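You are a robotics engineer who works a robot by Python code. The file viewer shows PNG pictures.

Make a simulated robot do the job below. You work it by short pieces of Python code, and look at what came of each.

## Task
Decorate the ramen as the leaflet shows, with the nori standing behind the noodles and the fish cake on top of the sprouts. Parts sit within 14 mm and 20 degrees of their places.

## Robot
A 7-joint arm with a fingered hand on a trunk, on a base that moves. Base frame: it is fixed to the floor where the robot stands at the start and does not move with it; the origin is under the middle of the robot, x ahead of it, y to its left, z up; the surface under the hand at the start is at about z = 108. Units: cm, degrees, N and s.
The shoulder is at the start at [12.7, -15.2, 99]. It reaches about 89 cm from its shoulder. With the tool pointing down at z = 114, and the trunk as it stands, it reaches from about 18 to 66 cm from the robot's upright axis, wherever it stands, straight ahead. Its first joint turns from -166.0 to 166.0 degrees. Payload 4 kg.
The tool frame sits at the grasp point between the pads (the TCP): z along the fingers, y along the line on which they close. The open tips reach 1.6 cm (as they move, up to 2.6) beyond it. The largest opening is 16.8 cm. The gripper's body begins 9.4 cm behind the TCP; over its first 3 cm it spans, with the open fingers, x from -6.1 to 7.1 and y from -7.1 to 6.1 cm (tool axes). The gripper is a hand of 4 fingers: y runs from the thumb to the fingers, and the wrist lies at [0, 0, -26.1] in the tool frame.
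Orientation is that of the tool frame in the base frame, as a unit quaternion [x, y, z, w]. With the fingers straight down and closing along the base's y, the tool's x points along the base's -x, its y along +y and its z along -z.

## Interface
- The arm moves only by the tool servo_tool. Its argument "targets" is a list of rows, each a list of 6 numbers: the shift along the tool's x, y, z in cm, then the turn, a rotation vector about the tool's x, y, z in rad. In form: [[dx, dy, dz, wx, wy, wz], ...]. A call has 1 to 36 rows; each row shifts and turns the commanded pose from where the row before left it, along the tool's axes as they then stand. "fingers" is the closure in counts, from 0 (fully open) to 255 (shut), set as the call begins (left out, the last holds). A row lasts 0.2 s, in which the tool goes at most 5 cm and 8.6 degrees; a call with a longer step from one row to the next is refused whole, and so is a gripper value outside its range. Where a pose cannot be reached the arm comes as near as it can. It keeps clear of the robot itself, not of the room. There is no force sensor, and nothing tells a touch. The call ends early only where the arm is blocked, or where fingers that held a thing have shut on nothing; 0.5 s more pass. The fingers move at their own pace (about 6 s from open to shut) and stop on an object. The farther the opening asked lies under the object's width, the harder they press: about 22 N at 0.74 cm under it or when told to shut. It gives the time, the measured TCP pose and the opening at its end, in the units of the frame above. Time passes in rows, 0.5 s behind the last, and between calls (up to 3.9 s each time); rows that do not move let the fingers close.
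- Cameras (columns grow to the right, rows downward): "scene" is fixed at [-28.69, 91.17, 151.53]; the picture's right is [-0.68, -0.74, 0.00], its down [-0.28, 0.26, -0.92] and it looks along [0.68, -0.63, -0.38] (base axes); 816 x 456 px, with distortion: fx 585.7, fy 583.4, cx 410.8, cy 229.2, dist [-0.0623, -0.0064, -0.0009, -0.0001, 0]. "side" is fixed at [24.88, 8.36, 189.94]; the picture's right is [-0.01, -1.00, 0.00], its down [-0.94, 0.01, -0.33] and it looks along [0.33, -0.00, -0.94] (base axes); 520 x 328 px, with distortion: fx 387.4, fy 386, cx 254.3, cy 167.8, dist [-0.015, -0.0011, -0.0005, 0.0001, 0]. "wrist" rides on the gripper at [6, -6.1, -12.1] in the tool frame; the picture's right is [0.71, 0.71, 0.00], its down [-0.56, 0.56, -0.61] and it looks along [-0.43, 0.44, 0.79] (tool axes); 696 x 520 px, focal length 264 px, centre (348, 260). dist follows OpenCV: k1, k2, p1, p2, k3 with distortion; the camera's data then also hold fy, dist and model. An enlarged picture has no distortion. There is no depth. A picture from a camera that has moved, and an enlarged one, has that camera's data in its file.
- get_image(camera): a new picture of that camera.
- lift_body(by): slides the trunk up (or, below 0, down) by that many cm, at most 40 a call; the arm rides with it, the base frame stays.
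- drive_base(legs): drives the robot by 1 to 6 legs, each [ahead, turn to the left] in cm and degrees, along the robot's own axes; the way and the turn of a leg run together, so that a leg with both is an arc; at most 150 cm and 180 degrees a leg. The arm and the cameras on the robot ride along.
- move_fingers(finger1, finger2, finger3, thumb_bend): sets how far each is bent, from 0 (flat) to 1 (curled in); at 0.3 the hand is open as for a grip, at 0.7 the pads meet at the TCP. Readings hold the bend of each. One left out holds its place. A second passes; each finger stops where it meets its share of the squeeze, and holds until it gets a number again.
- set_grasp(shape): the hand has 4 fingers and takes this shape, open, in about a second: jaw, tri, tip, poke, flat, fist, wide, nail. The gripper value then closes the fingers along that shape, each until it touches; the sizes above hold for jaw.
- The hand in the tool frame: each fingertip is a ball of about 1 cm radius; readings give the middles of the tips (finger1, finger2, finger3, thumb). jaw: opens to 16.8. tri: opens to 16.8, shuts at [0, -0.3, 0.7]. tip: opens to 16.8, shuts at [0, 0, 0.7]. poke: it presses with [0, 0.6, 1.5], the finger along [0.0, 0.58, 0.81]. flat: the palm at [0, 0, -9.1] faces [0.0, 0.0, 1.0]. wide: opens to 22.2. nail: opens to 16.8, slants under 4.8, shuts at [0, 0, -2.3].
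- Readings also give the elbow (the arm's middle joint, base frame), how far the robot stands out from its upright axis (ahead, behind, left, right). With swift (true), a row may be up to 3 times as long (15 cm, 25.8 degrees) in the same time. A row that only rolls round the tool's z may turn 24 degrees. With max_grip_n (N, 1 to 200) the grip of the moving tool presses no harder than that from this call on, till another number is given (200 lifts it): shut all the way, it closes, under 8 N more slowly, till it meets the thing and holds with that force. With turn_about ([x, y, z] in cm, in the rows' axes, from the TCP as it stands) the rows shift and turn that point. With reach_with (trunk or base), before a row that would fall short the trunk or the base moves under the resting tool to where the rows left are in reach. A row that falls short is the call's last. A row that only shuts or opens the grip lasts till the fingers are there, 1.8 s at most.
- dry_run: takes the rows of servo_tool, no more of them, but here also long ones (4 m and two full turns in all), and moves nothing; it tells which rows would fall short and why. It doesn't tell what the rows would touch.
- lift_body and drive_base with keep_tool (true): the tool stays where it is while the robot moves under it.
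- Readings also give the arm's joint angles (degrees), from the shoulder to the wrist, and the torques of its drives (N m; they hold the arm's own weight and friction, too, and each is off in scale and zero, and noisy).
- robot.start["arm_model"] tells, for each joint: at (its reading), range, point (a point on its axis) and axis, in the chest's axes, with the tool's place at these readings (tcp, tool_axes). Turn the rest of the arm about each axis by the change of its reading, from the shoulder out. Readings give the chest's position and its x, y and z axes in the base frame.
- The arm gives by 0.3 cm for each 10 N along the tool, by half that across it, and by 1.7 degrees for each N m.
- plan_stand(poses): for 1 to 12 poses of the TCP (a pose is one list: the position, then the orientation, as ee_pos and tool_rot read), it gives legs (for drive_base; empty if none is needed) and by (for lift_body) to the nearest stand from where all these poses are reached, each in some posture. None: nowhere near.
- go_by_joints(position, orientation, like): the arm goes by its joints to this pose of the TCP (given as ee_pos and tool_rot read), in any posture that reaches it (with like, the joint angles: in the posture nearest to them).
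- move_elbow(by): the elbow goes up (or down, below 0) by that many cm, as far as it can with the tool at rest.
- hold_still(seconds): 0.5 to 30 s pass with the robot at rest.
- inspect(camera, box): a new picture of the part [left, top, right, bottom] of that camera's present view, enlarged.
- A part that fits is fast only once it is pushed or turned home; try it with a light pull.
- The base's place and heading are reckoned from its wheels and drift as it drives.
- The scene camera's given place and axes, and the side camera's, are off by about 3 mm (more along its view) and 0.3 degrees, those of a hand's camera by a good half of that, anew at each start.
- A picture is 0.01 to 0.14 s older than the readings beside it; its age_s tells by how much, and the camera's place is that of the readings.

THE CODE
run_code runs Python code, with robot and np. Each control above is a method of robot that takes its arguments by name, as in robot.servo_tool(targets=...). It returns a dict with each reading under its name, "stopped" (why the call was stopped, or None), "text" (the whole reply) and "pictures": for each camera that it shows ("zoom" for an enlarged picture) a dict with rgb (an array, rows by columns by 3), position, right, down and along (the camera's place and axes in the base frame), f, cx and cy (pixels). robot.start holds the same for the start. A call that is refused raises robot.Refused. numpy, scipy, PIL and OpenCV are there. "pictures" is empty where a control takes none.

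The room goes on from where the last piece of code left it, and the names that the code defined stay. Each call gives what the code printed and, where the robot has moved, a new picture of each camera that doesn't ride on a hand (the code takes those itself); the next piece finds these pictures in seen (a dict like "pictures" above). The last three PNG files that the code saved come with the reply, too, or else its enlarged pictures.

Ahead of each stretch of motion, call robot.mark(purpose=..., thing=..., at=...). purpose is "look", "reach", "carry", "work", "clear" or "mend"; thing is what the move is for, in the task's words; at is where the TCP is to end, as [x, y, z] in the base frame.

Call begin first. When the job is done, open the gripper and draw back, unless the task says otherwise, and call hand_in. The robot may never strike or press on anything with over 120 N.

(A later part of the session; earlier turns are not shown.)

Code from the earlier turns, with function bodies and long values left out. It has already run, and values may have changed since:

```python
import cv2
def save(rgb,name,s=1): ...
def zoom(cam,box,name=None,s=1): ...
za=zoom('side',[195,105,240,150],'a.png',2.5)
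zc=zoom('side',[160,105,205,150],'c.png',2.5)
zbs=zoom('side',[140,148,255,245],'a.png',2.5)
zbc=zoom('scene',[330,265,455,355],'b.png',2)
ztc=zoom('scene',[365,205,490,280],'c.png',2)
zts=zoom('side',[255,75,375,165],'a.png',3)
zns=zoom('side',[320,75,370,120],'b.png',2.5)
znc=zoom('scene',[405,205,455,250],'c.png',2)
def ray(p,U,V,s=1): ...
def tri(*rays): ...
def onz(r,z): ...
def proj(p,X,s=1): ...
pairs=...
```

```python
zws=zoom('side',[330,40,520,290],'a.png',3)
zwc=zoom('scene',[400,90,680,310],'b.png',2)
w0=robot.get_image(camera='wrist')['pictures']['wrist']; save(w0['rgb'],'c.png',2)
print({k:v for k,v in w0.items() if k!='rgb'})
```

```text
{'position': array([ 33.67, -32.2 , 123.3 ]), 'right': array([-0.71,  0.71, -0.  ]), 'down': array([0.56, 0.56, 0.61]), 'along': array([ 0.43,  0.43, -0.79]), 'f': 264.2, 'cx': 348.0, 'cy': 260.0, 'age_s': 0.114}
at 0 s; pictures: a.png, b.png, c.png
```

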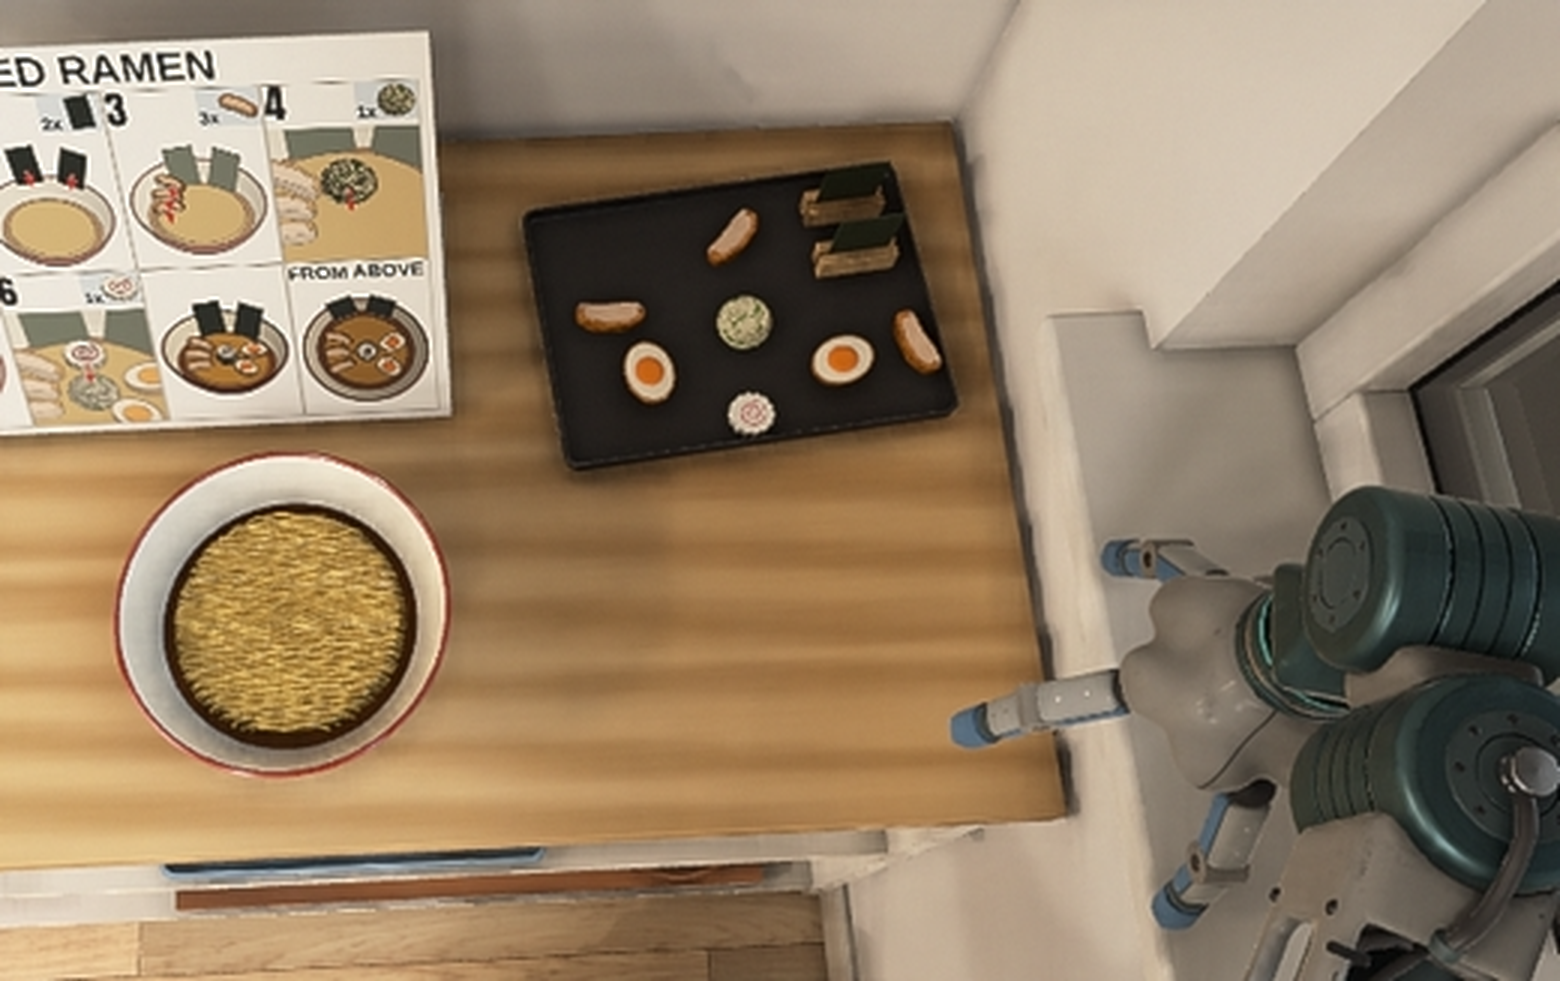

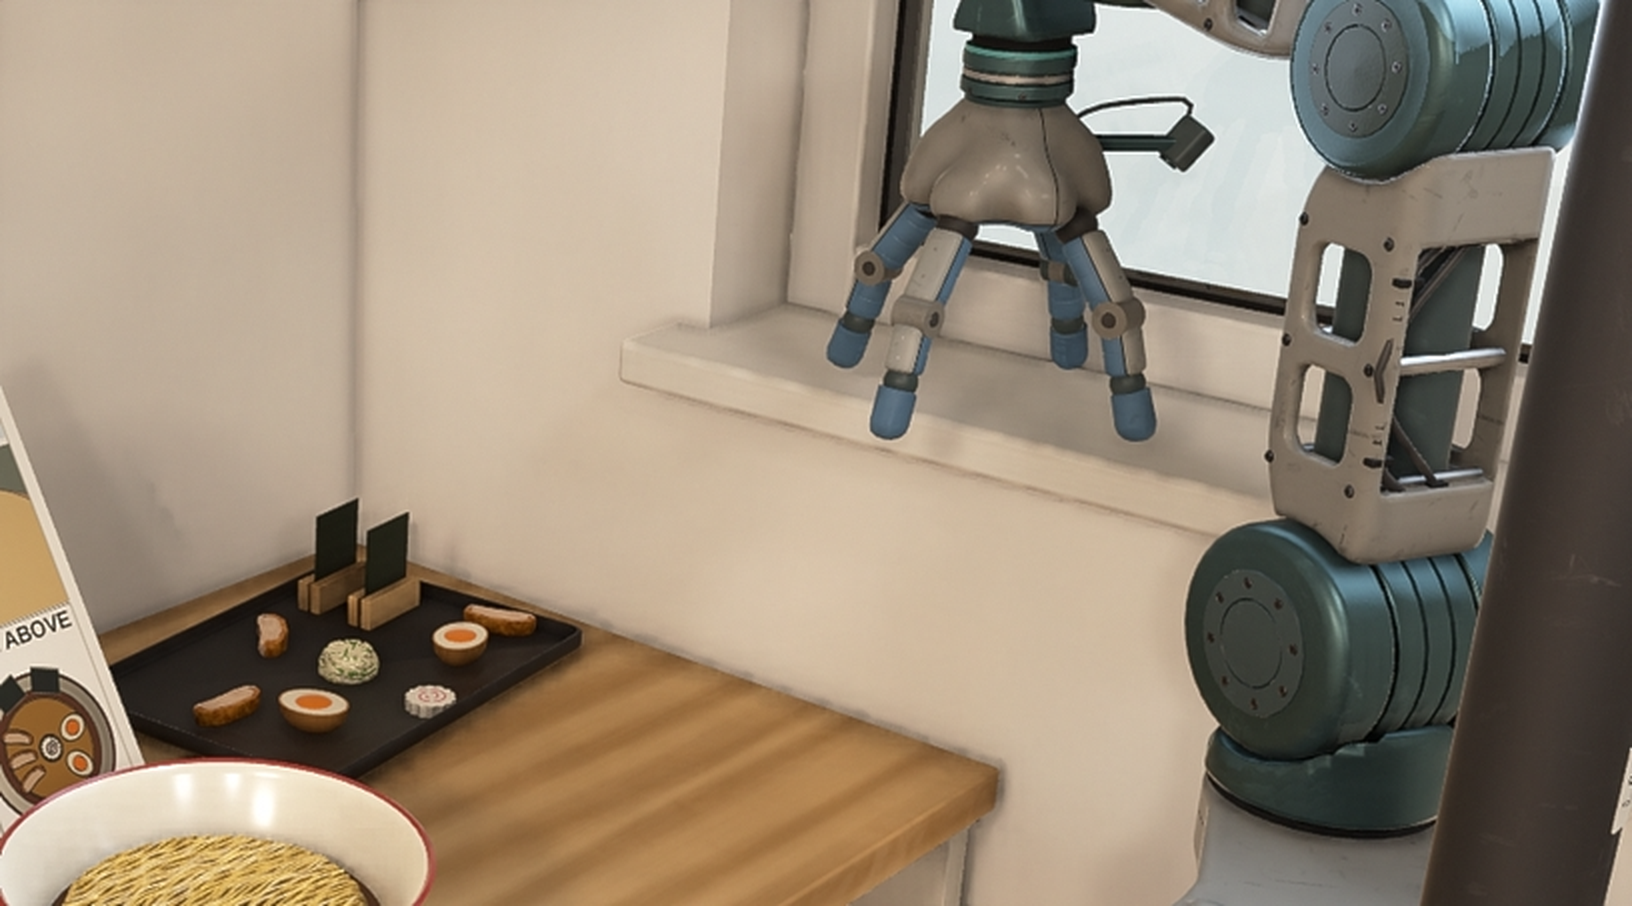

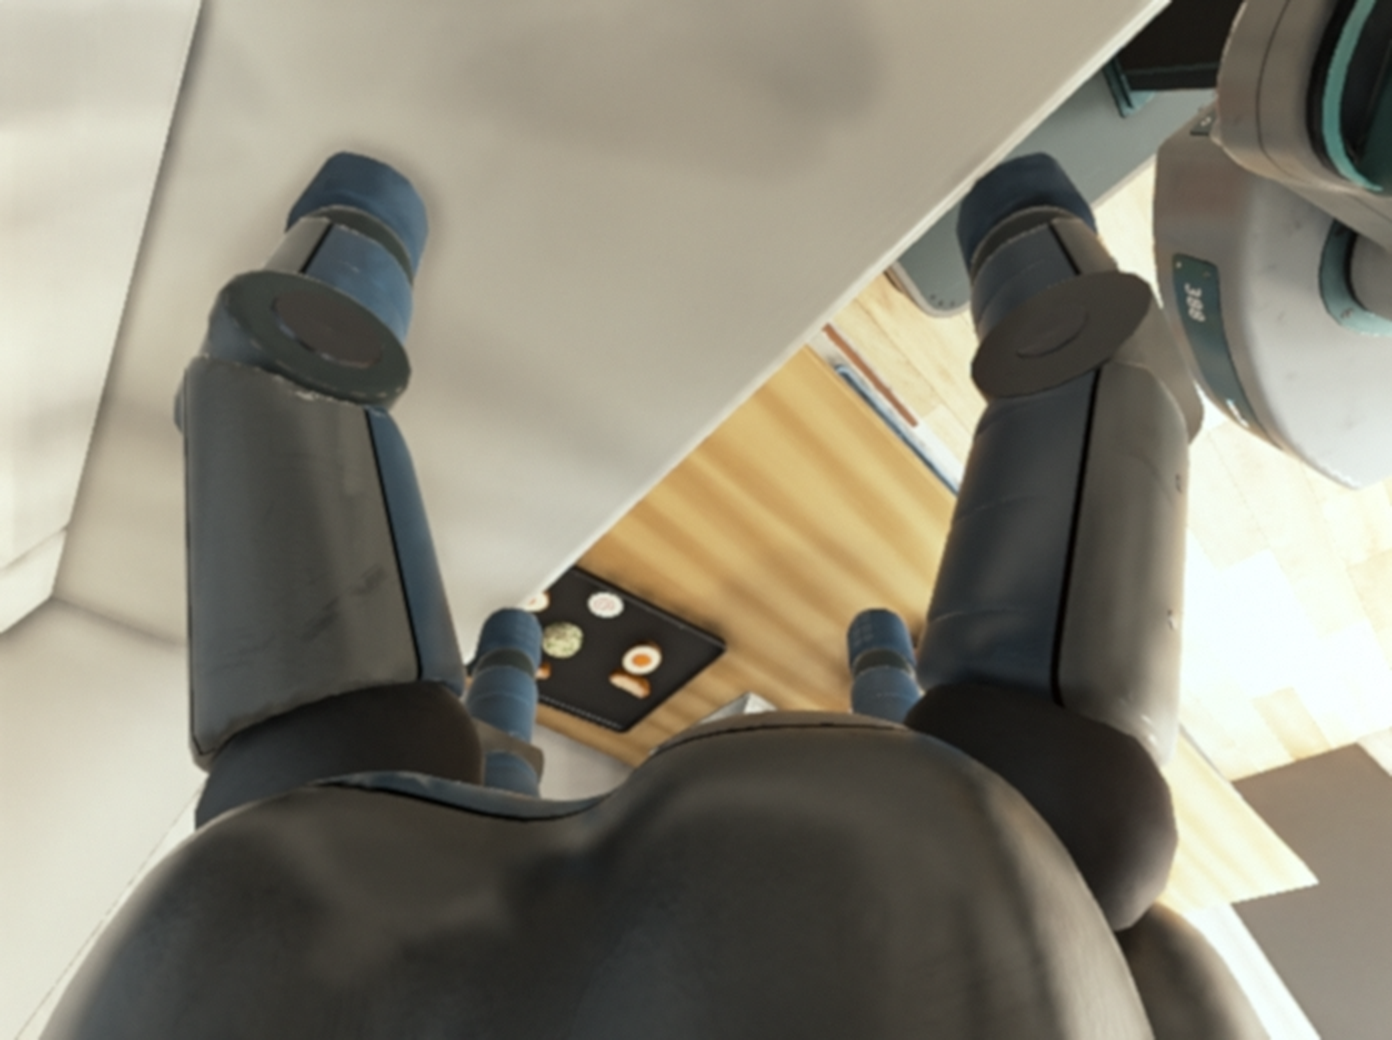

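```python
pairs={'table front right':((1064,818),(997,770)),'sill front far top':((1052,316),(628,345)),'sill at wall top':((1142,312),(675,323)),'recess corner':((1150,347),(710,328)),'recess deep':((1297,346),(787,303)),
'finger +y':((968,727),(889,422)),'finger +x':((1118,557),(845,350)),'finger -x':((1174,908),(1135,422)),'tray near right top':((955,405),(578,630))}
for k,(a,b) in pairs.items():
    print(k,*tri(ray(zws,*a,3),ray(zwc,*b,2)))
for a in [(952,122),(700,130),(445,140),(1064,818),(1000,400),(500,842),(0,868)]:
    print(a,onz(ray(zws,*a,3),83.9))
# bowl rim fit
from scipy.optimize import least_squares
rim_s=[(650,61),(1002,385),(273,440),(620,765),(400,160),(880,135),(900,650),(380,675),(975,530),(970,250),(300,320),(305,570),(500,92),(780,80),(770,735),(500,745)]
rim_c=[(268,380),(1371,365),(850,98),(800,641),(500,152),(1200,170),(1250,530),(400,556),(1000,625),(600,622)]
def fit(ptsA,pA,sA,ptsB,pB,sB,x0):
    def res(x):
        o=[]
        for pts,p,s in((ptsA,pA,sA),(ptsB,pB,sB)):
            for a in pts:
                P=onz(ray(p,*a,s),x[2]);o.append(np.hypot(P[0]-x[0],P[1]-x[1])-x[3])
        return o
    r=least_squares(res,x0);return r.x,np.array(r.fun)
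print(fit(rim_s,zbs,2.5,rim_c,zbc,2,[52,22,93,10]))
```

```text
table front right [ 38.08 -30.35  84.2 ] [0.01 0.01]
sill front far top [ 65.5  -25.55 106.63] [0.13 0.13]
sill at wall top [ 65.68 -30.84 107.  ] [0.04 0.04]
recess corner [ 63.07 -30.96 107.23] [0.13 0.13]
recess deep [ 63.19 -39.79 107.18] [0.03 0.03]
finger +y [ 39.67 -16.52 109.82] [0.09 0.09]
finger +x [ 49.1  -25.91 109.88] [0.06 0.06]
finger -x [ 30.19 -25.97 110.01] [0.03 0.03]
tray near right top [ 68.74 -25.95  85.12] [0.07 0.07]
(952, 122) [ 94.41 -28.83  83.9 ]
(700, 130) [93.9  -8.14 83.9 ]
(445, 140) [93.21 12.71 83.9 ]
(1064, 818) [ 38.11 -30.46  83.9 ]
(1000, 400) [ 69.68 -29.8   83.9 ]
(500, 842) [36.95  8.8  83.9 ]
(0, 868) [35.61 43.24 83.9 ]
(array([51.29, 23.02, 92.76, 11.24]), array([ 0.07, -0.14,  0.14, -0.1 ,  0.09,  0.06, -0.05,  0.04, -0.16, -0.05, -0.11,  0.05,  0.19,  0.1 , -0.13, -0.05, -0.24,  0.27, -0.02, -0.01,
       -0.15,  0.1 ,  0.13, -0.07,  0.13, -0.08]))
at 0 s; pictures: none, as the robot has not moved
```

```python
zls=zoom('side',[55,40,250,160],'a.png',3)
zlc=zoom('scene',[160,165,390,370],'b.png',2)
```

```text
at 0 s; pictures: a.png, b.png
```

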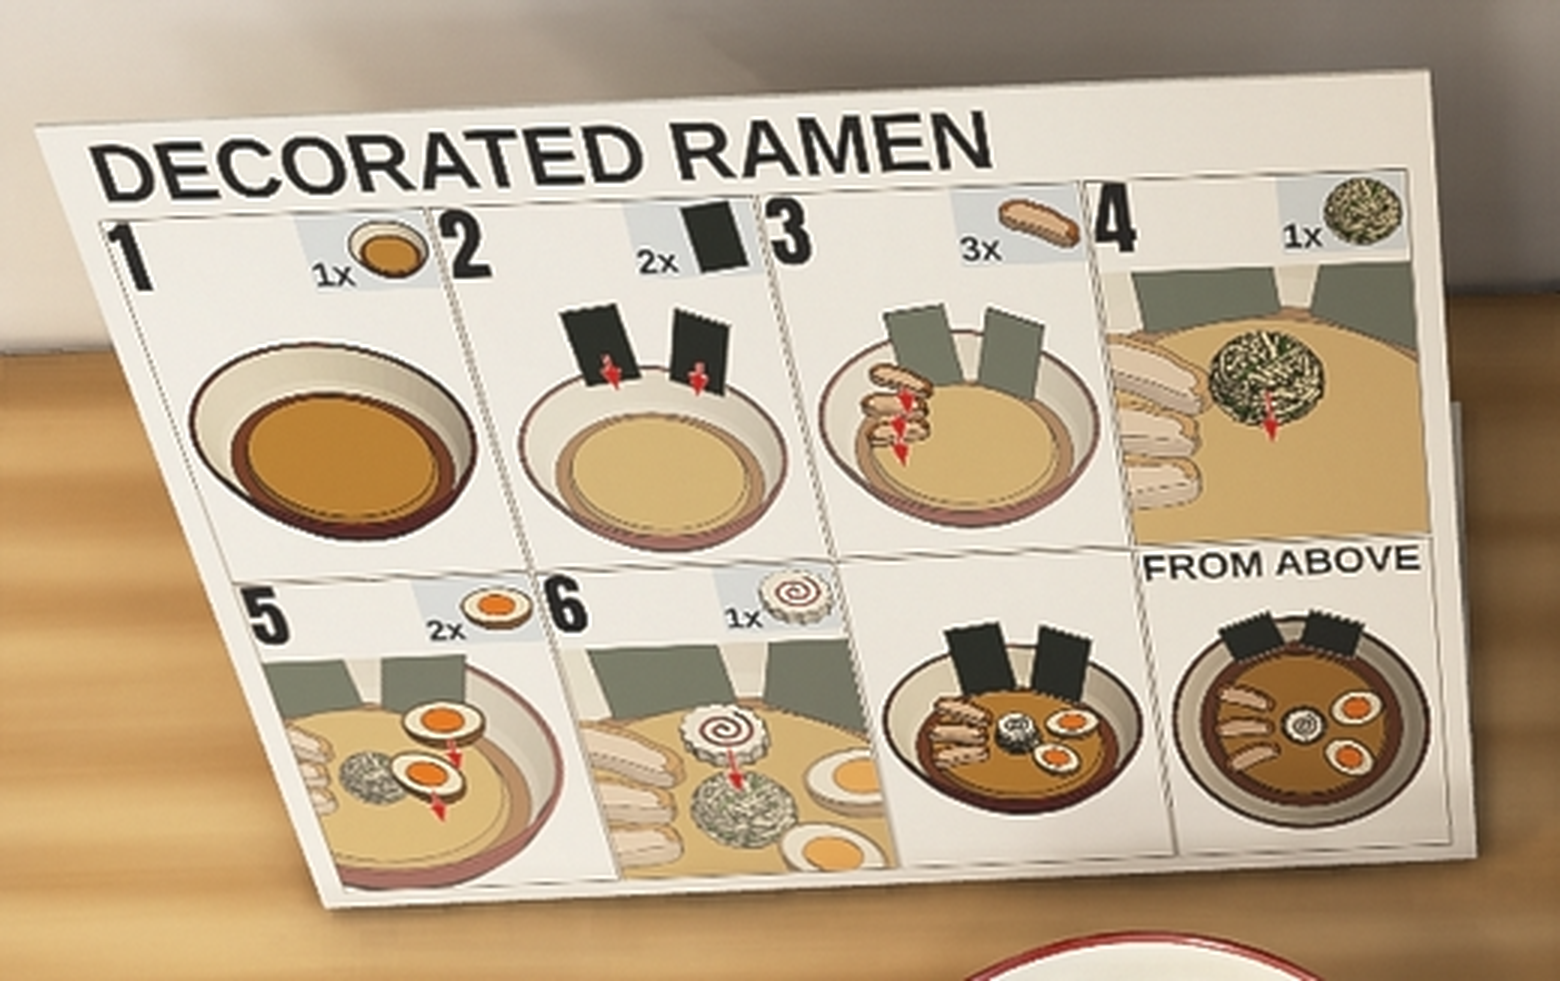

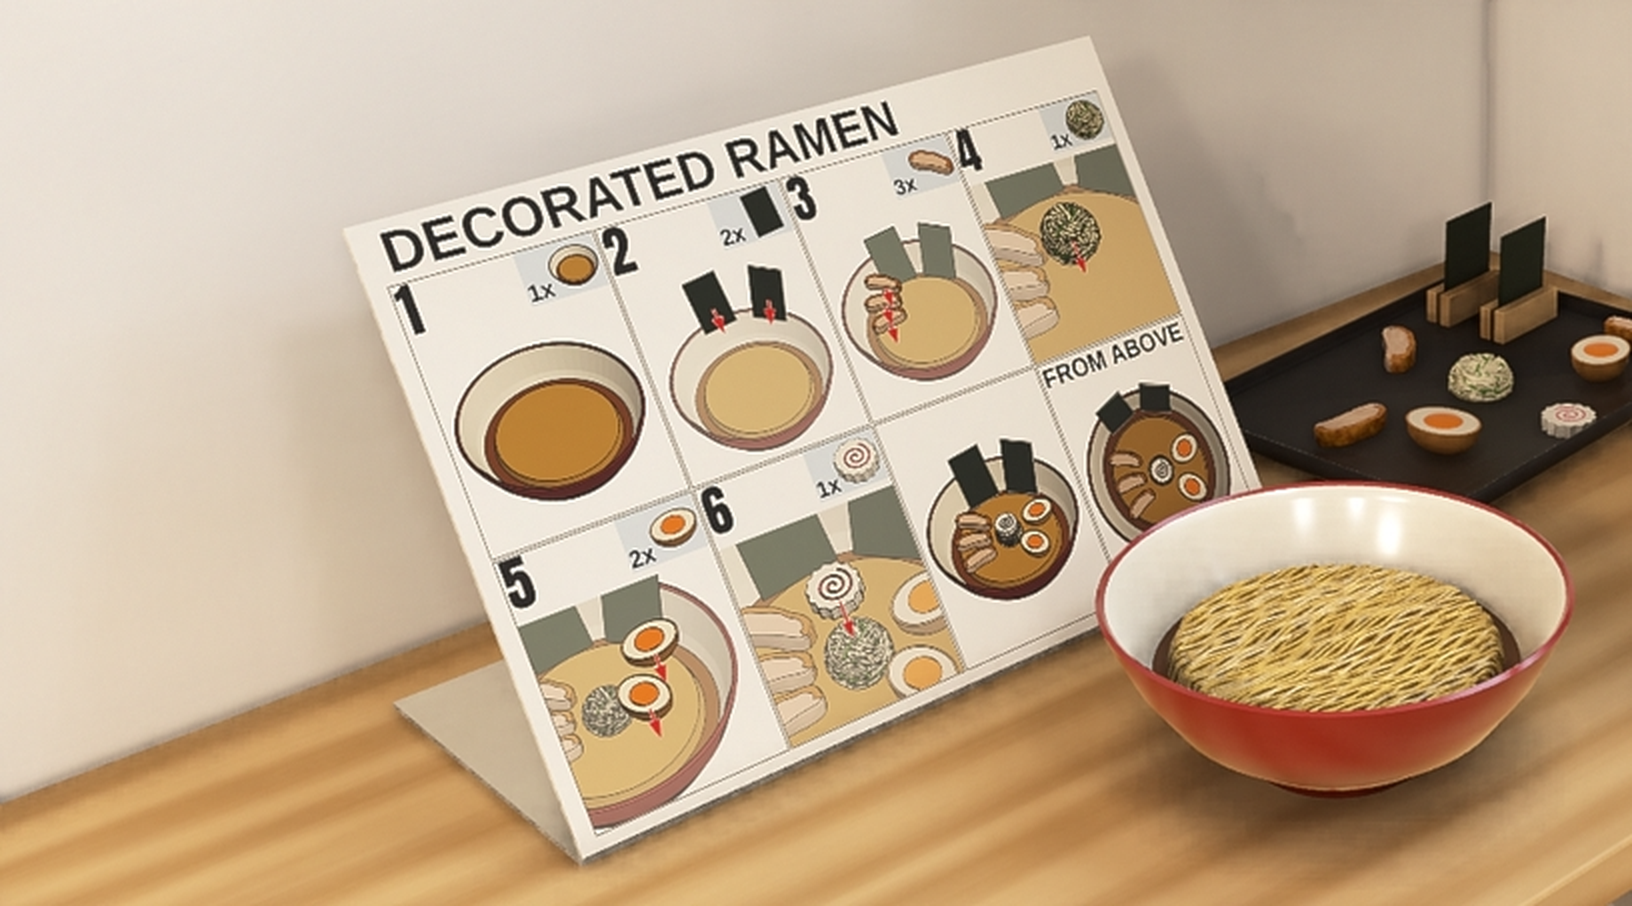

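```python
pairs={'TL':((36,126),(346,229)),'TR':((1428,71),(1090,37)),'BL':((326,907),(585,857)),'c1':((1138,548),(1037,367)),'c2':((833,558),(873,424)),'c3':((530,570),(693,489)),'c4':((901,866),(968,668))}
LP={}
for k,(a,b) in pairs.items():
    X,e=tri(ray(zls,*a,3),ray(zlc,*b,2));LP[k]=X;print(k,X,e)
P=np.array(list(LP.values()));c0=P.mean(0);n=np.linalg.svd(P-c0)[2][2];print(n,(P-c0)@n)
ex=LP['TR']-LP['TL'];ex-=n*(ex@n);ex/=np.linalg.norm(ex);ey=np.cross(n,ex)
if ey[2]>0: ey=-ey
print(ex,ey,np.degrees(np.arctan2(ex[0],-ex[1])))
def onplane(r):
    o,d=r;return o+d*((c0-o)@n)/(d@n)
def rect(p,C,half,N):
    g=np.linspace(-half,half,N);A,B=np.meshgrid(g,g)
    X=C+A.reshape(-1,1)*ex+B.reshape(-1,1)*ey
    uv=proj(p,X).reshape(N,N,2).astype(np.float32)-0.5
    return cv2.remap(p['rgb'].astype(np.uint8),uv[...,0],uv[...,1],cv2.INTER_CUBIC)
za2=zoom('side',[198,110,236,144])
Ctop=onplane(ray(za,650,435,2.5))
top=rect(za2,Ctop,5.2,1200);save(top,'a.png')
zb2=zoom('scene',[330,247,375,290])
top2=rect(zb2,Ctop,5.2,1200);save(top2,'b.png')
Cob=onplane(ray(zc,630,435,2.5))
zc2=zoom('scene',[292,258,340,308])
obl=rect(zc2,Cob,5.2,1200);save(obl,'c.png')
```

```text
TL [ 82.16  54.75 110.6 ] [0.29 0.29]
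TR [ 83.78  12.58 110.5 ] [0.21 0.21]
BL [66.95 54.18 84.56] [0.33 0.33]
c1 [75.1  23.12 96.41] [0.2 0.2]
c2 [74.71 33.38 96.56] [0.26 0.26]
c3 [74.31 43.54 96.6 ] [0.32 0.32]
c4 [68.06 33.05 85.22] [0.29 0.29]
[-0.86 -0.03  0.51] [-0.   -0.02 -0.06 -0.03  0.03  0.05  0.03]
[ 0.04 -1.   -0.  ] [-0.51 -0.02 -0.86] 2.1740679342065374
at 0 s; pictures: a.png, b.png, c.png
```

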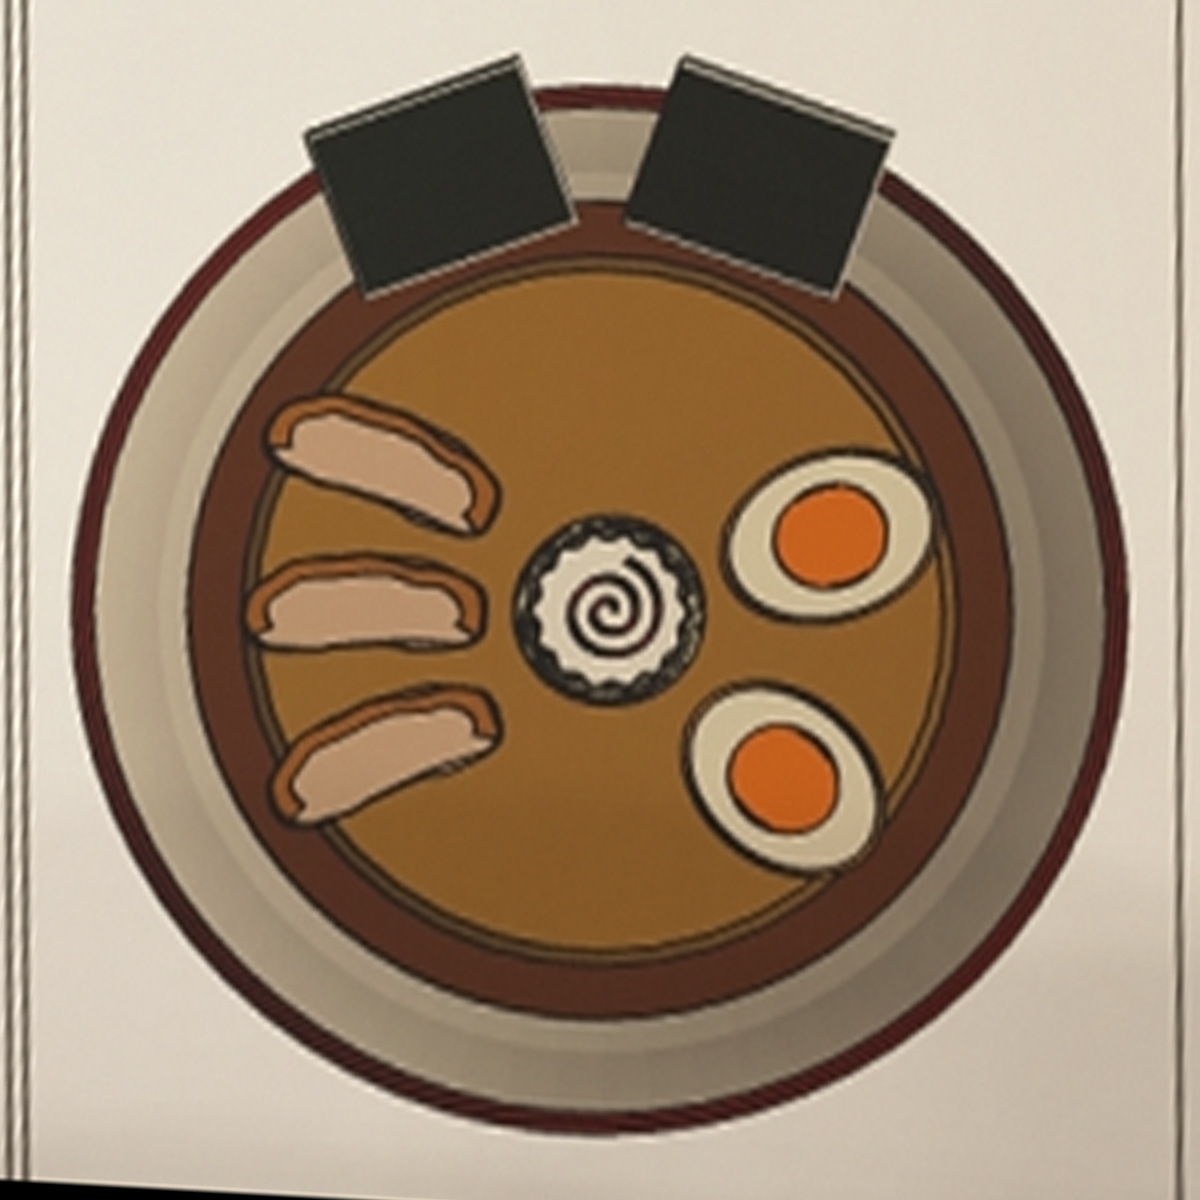

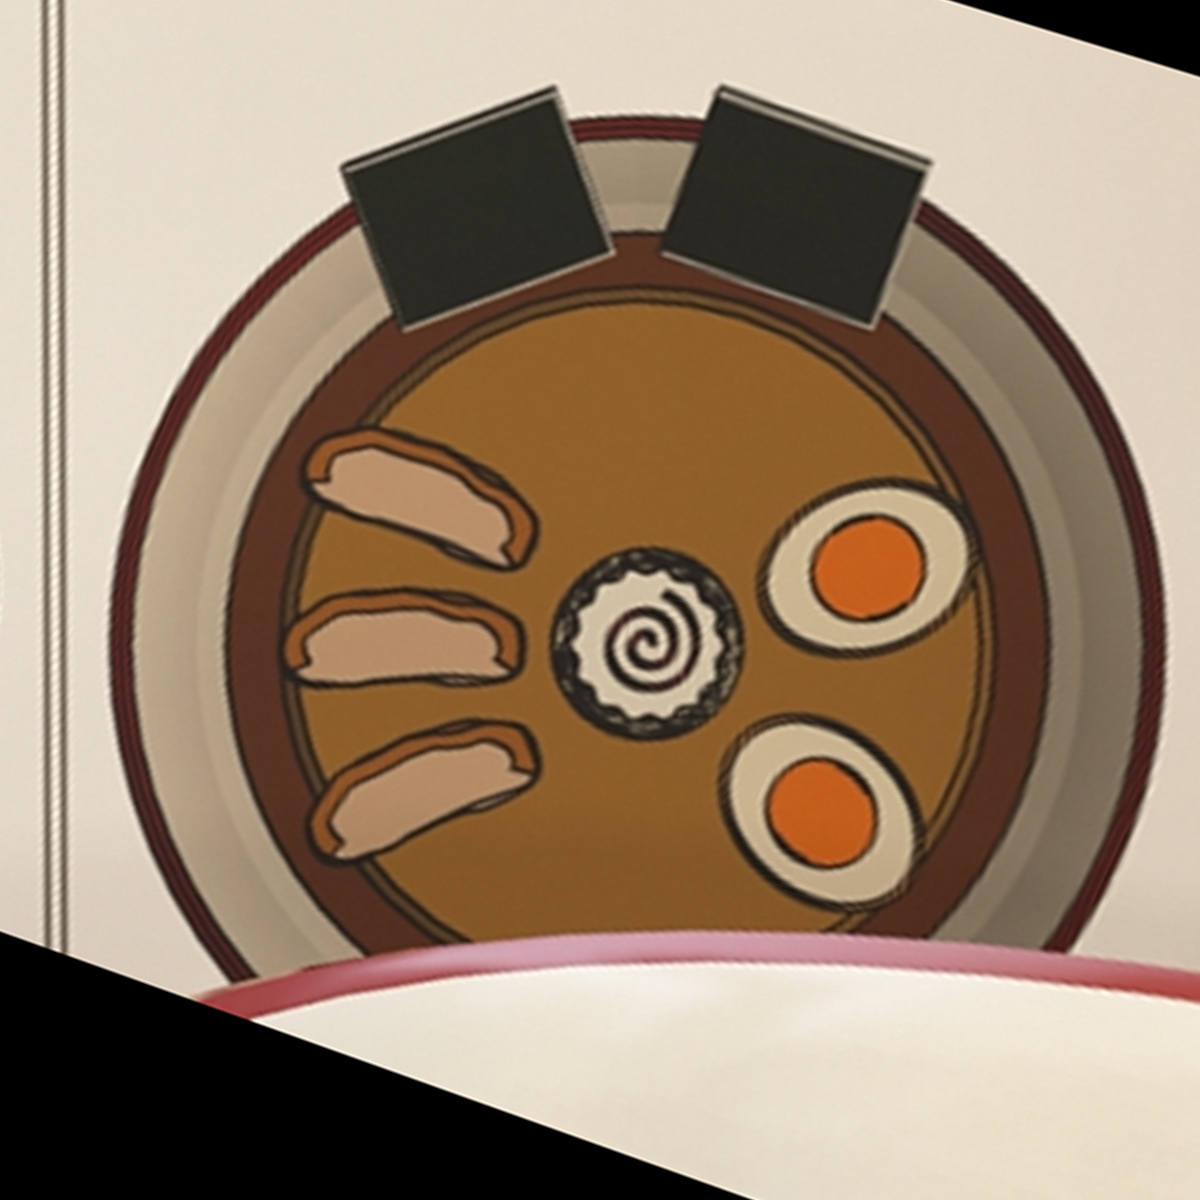

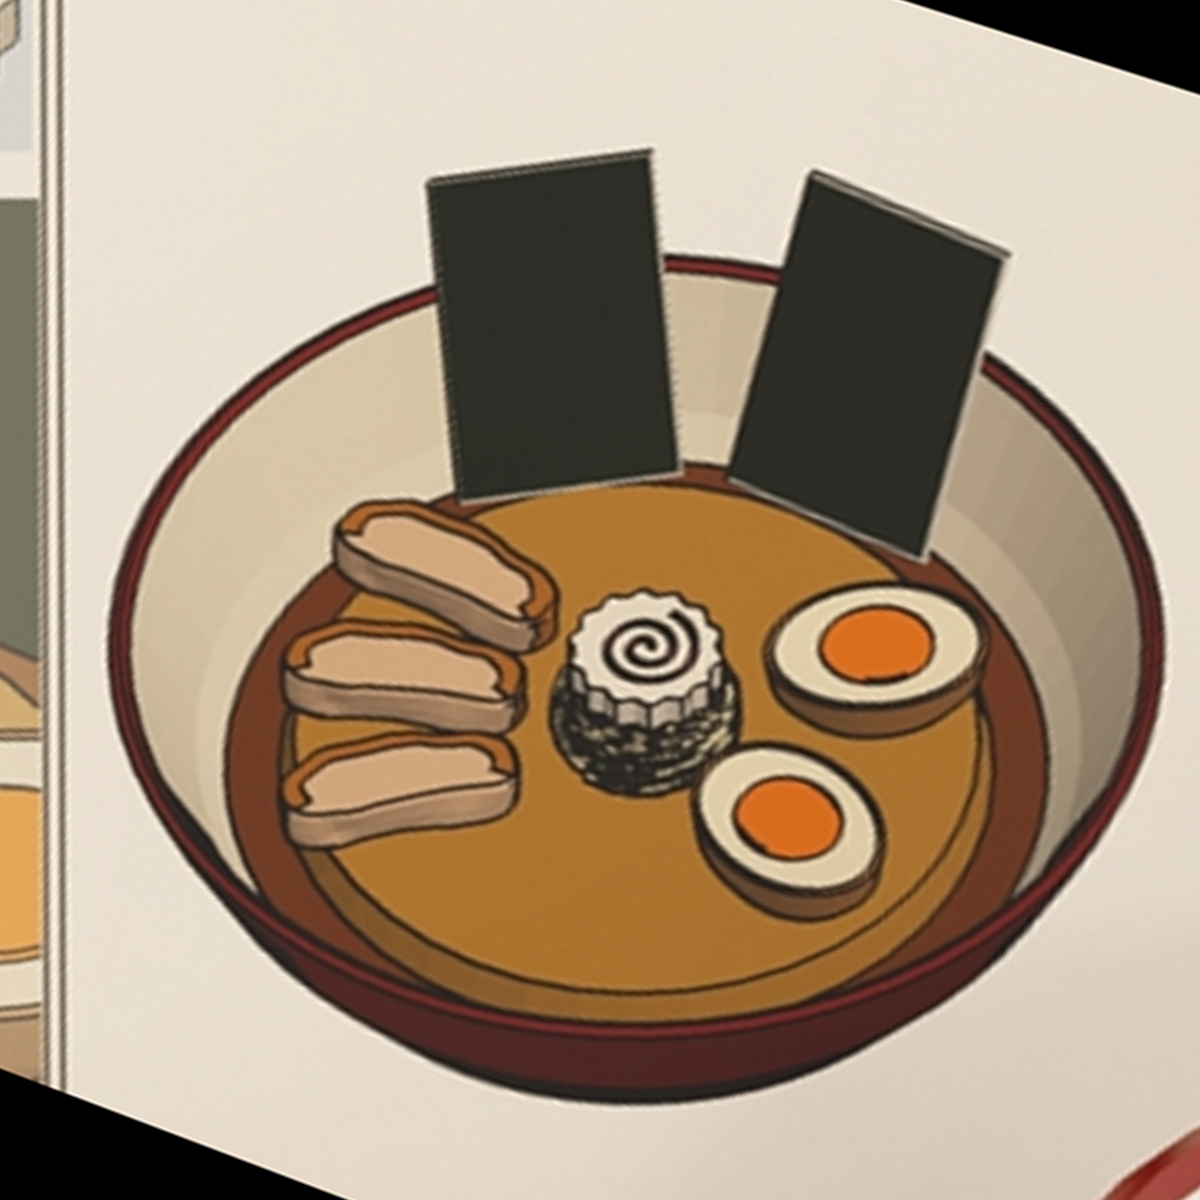

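```python
zpc=zoom('side',[330,110,375,150],'a.png',3)
zpc2=zoom('scene',[440,228,490,262],'b.png',2)
zf2=zoom('scene',[385,240,460,275],'c.png',2)
print(zpc['f'],zpc2['f'],zf2['f'])
```

```text
3159.6 7745.1 6361.3
at 0 s; pictures: a.png, b.png, c.png
```

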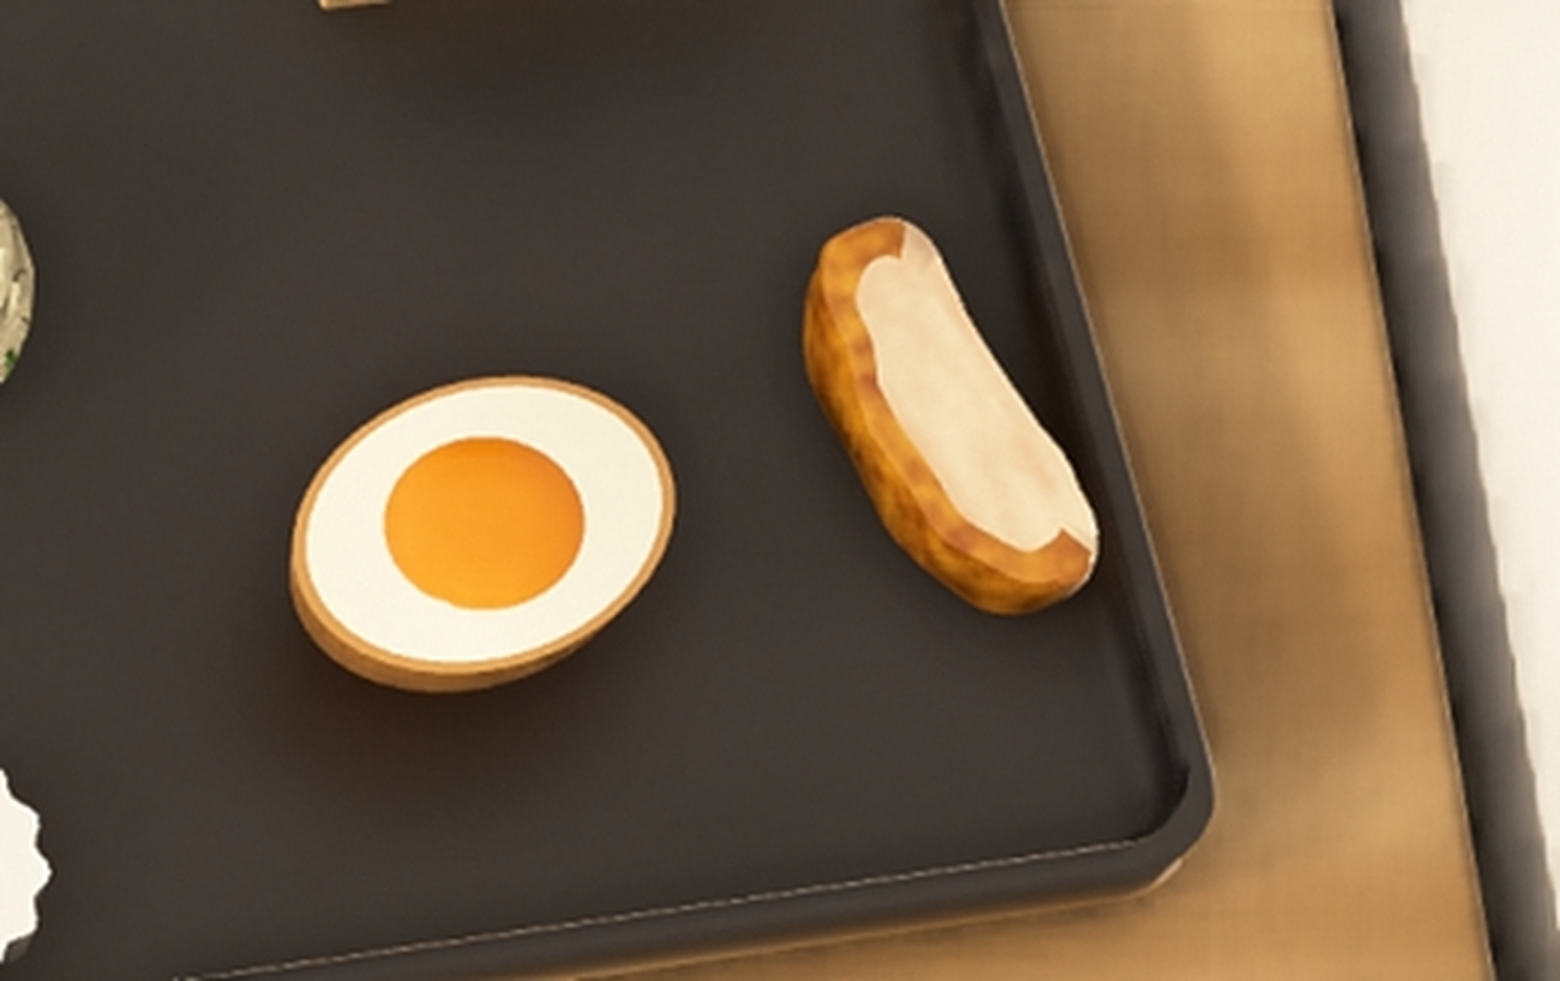

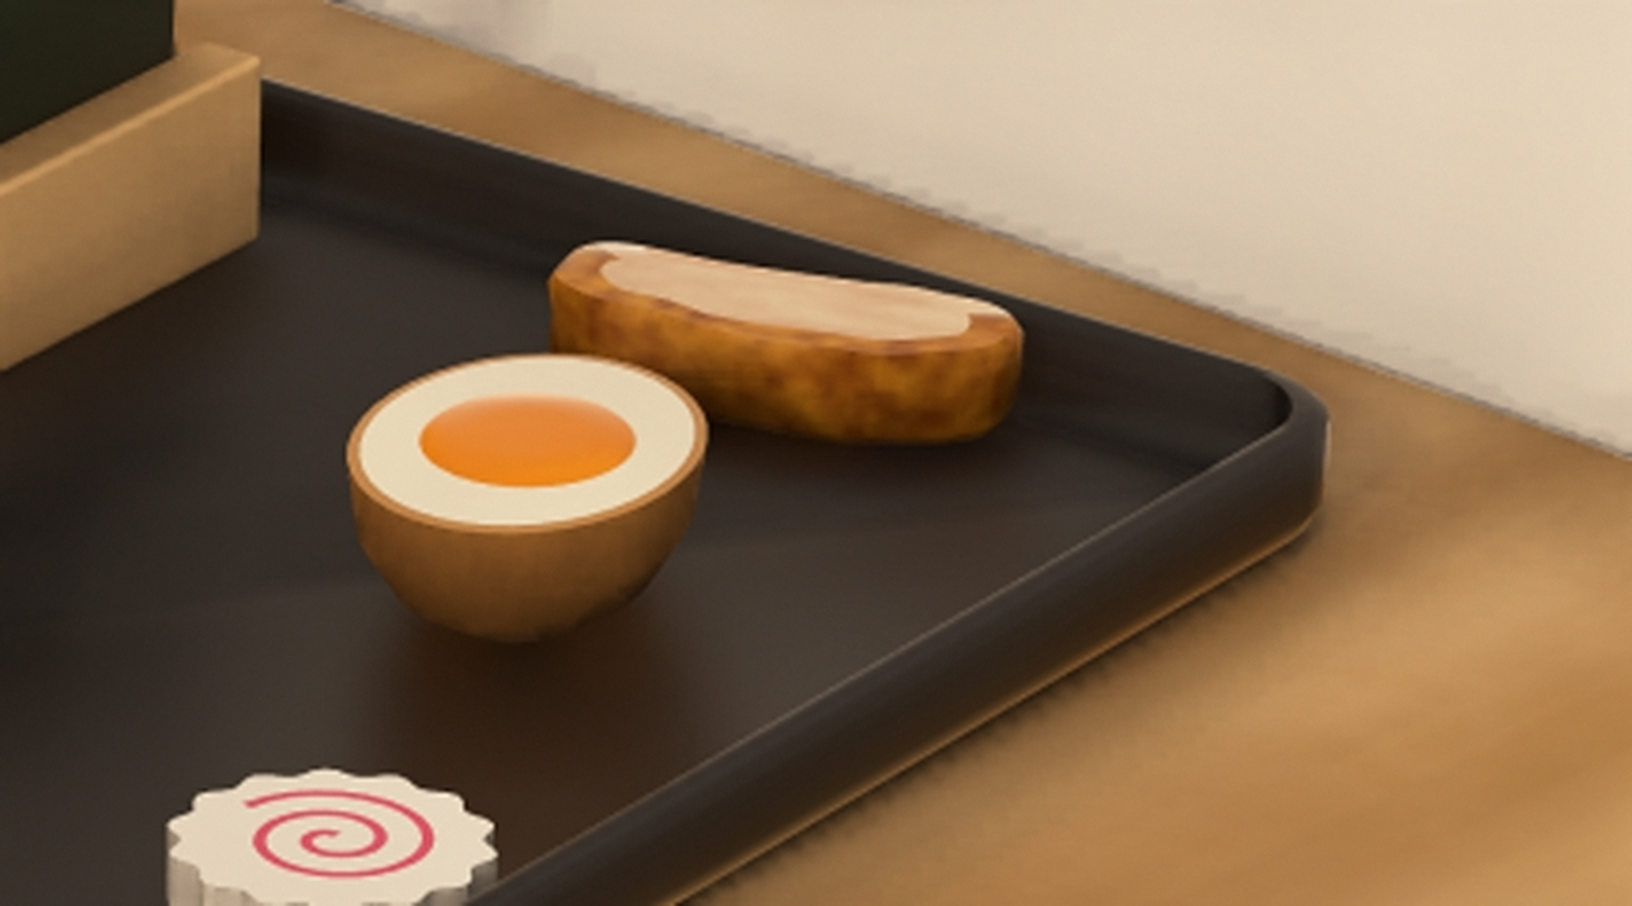

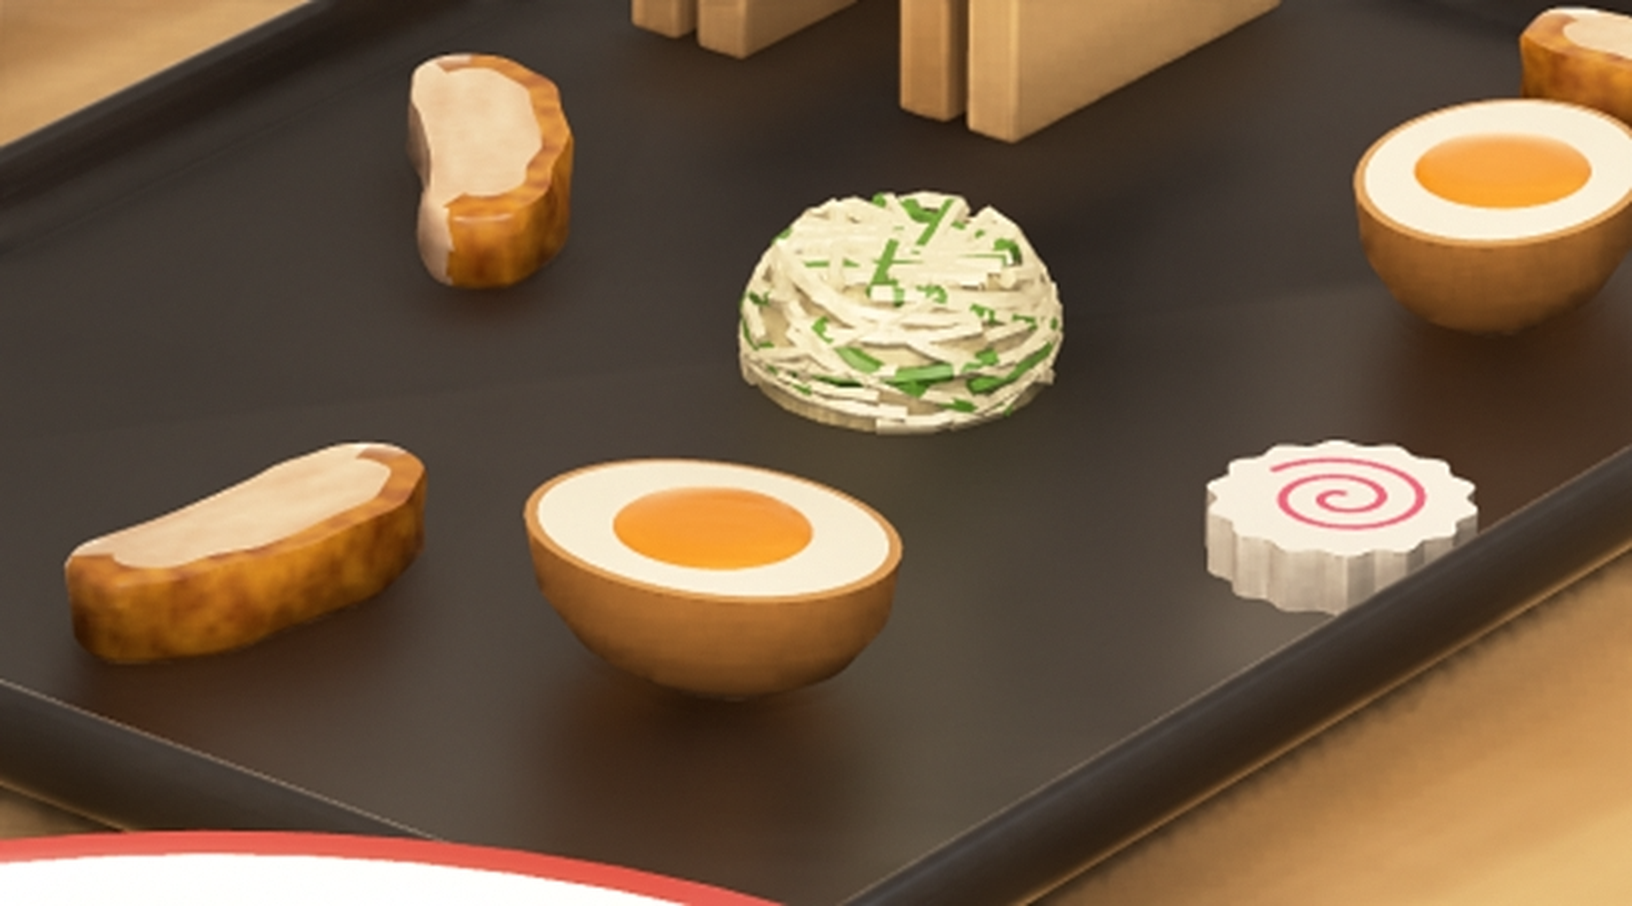

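```python
print('porkC notch1',*tri(ray(zpc,902,258,3),ray(zpc2,613,259,2)))
print('porkC notch2',*tri(ray(zpc,1062,529,3),ray(zpc2,968,314,2)))
print('rim inner corner',*tri(ray(zpc,1180,810,3),ray(zpc2,1290,403,2)))
print('egg',*tri(ray(zpc,485,523,3),ray(zpc2,528,442,2)))
def ortho(p,cx,cy,z,half,N=1000,grid=1.0,gamma=1.0):
    g=np.linspace(half,-half,N);Y,X=np.meshgrid(cy+g,cx+g)
    P=np.stack([X.ravel(),Y.ravel(),np.full(N*N,z)],1)
    uv=proj(p,P).reshape(N,N,2).astype(np.float32)-0.5
    im=cv2.remap(p['rgb'].astype(np.uint8),uv[...,0],uv[...,1],cv2.INTER_CUBIC)
    im=(255*(im/255.)**gamma).astype(np.uint8)
    if grid:
        ov=im.copy()
        for x in np.arange(np.ceil((cx-half)/grid)*grid,cx+half,grid):
            r=int(round((cx+half-x)/(2*half)*(N-1)));cv2.line(ov,(0,r),(N,r),(0,255,255),1);cv2.putText(im,'%g'%x,(2,r-2),0,0.5,(0,255,255),1);cv2.putText(ov,'%g'%x,(2,r-2),0,0.5,(0,255,255),1)
        for y in np.arange(np.ceil((cy-half)/grid)*grid,cy+half,grid):
            c=int(round((cy+half-y)/(2*half)*(N-1)));cv2.line(ov,(c,0),(c,N),(0,255,255),1);cv2.putText(im,'%g'%y,(c+2,14),0,0.5,(0,255,255),1);cv2.putText(ov,'%g'%y,(c+2,14),0,0.5,(0,255,255),1)
        im=cv2.addWeighted(im,0.6,ov,0.4,0)
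    return im
save(ortho(zpc,73,-22,85.4,6,1200,gamma=0.6),'a.png')
save(ortho(zts,77,-10.5,85.4,16,1400,grid=2,gamma=0.7),'b.png')
broth_s=[(670,171),(930,420),(381,445),(640,703),(480,238),(840,240),(850,620),(455,625),(400,345),(905,325),(400,545),(910,530)]
broth_c=[(399,525),(405,490),(425,452),(465,410),(1247,510),(1238,470),(1210,425),(1170,388)]
print(fit(broth_s,zbs,2.5,broth_c,zbc,2,[52,22,88,9]))
nood_s=[(640,193),(893,420),(407,430),(650,655),(490,262),(820,255),(830,585),(470,590)]
nood_c=[(830,291),(600,328),(1050,322),(490,400),(1160,390),(700,300),(950,298)]
print(fit(nood_s,zbs,2.5,nood_c,zbc,2,[52,22,90,7]))
save(np.hstack([ortho(zbs,51.3,23,90,9,800,grid=0),ortho(zbc,51.3,23,90,9,800,grid=0)]),'c.png')
```

```text
porkC notch1 [ 76.05 -23.14  85.35] [0.02 0.02]
porkC notch2 [ 72.34 -24.7   85.44] [0.05 0.05]
rim inner corner [ 68.73 -25.79  85.24] [0.06 0.06]
egg [ 72.16 -17.59  86.13] [0.08 0.08]
(array([51.11, 23.01, 89.27,  8.7 ]), array([ 0.27, -0.03,  0.12, -0.2 ,  0.34, -0.05, -0.08, -0.13,  0.28, -0.08,  0.01, -0.05, -0.1 , -0.16, -0.24, -0.32,  0.21,  0.13,  0.06,  0.01]))
(array([51.29, 23.01, 89.93,  7.65]), array([ 0.21, -0.12,  0.23, -0.34,  0.18, -0.05, -0.01, -0.01, -0.16, -0.14,  0.23, -0.28,  0.3 , -0.1 ,  0.06]))
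at 0 s; pictures: a.png, b.png, c.png
```

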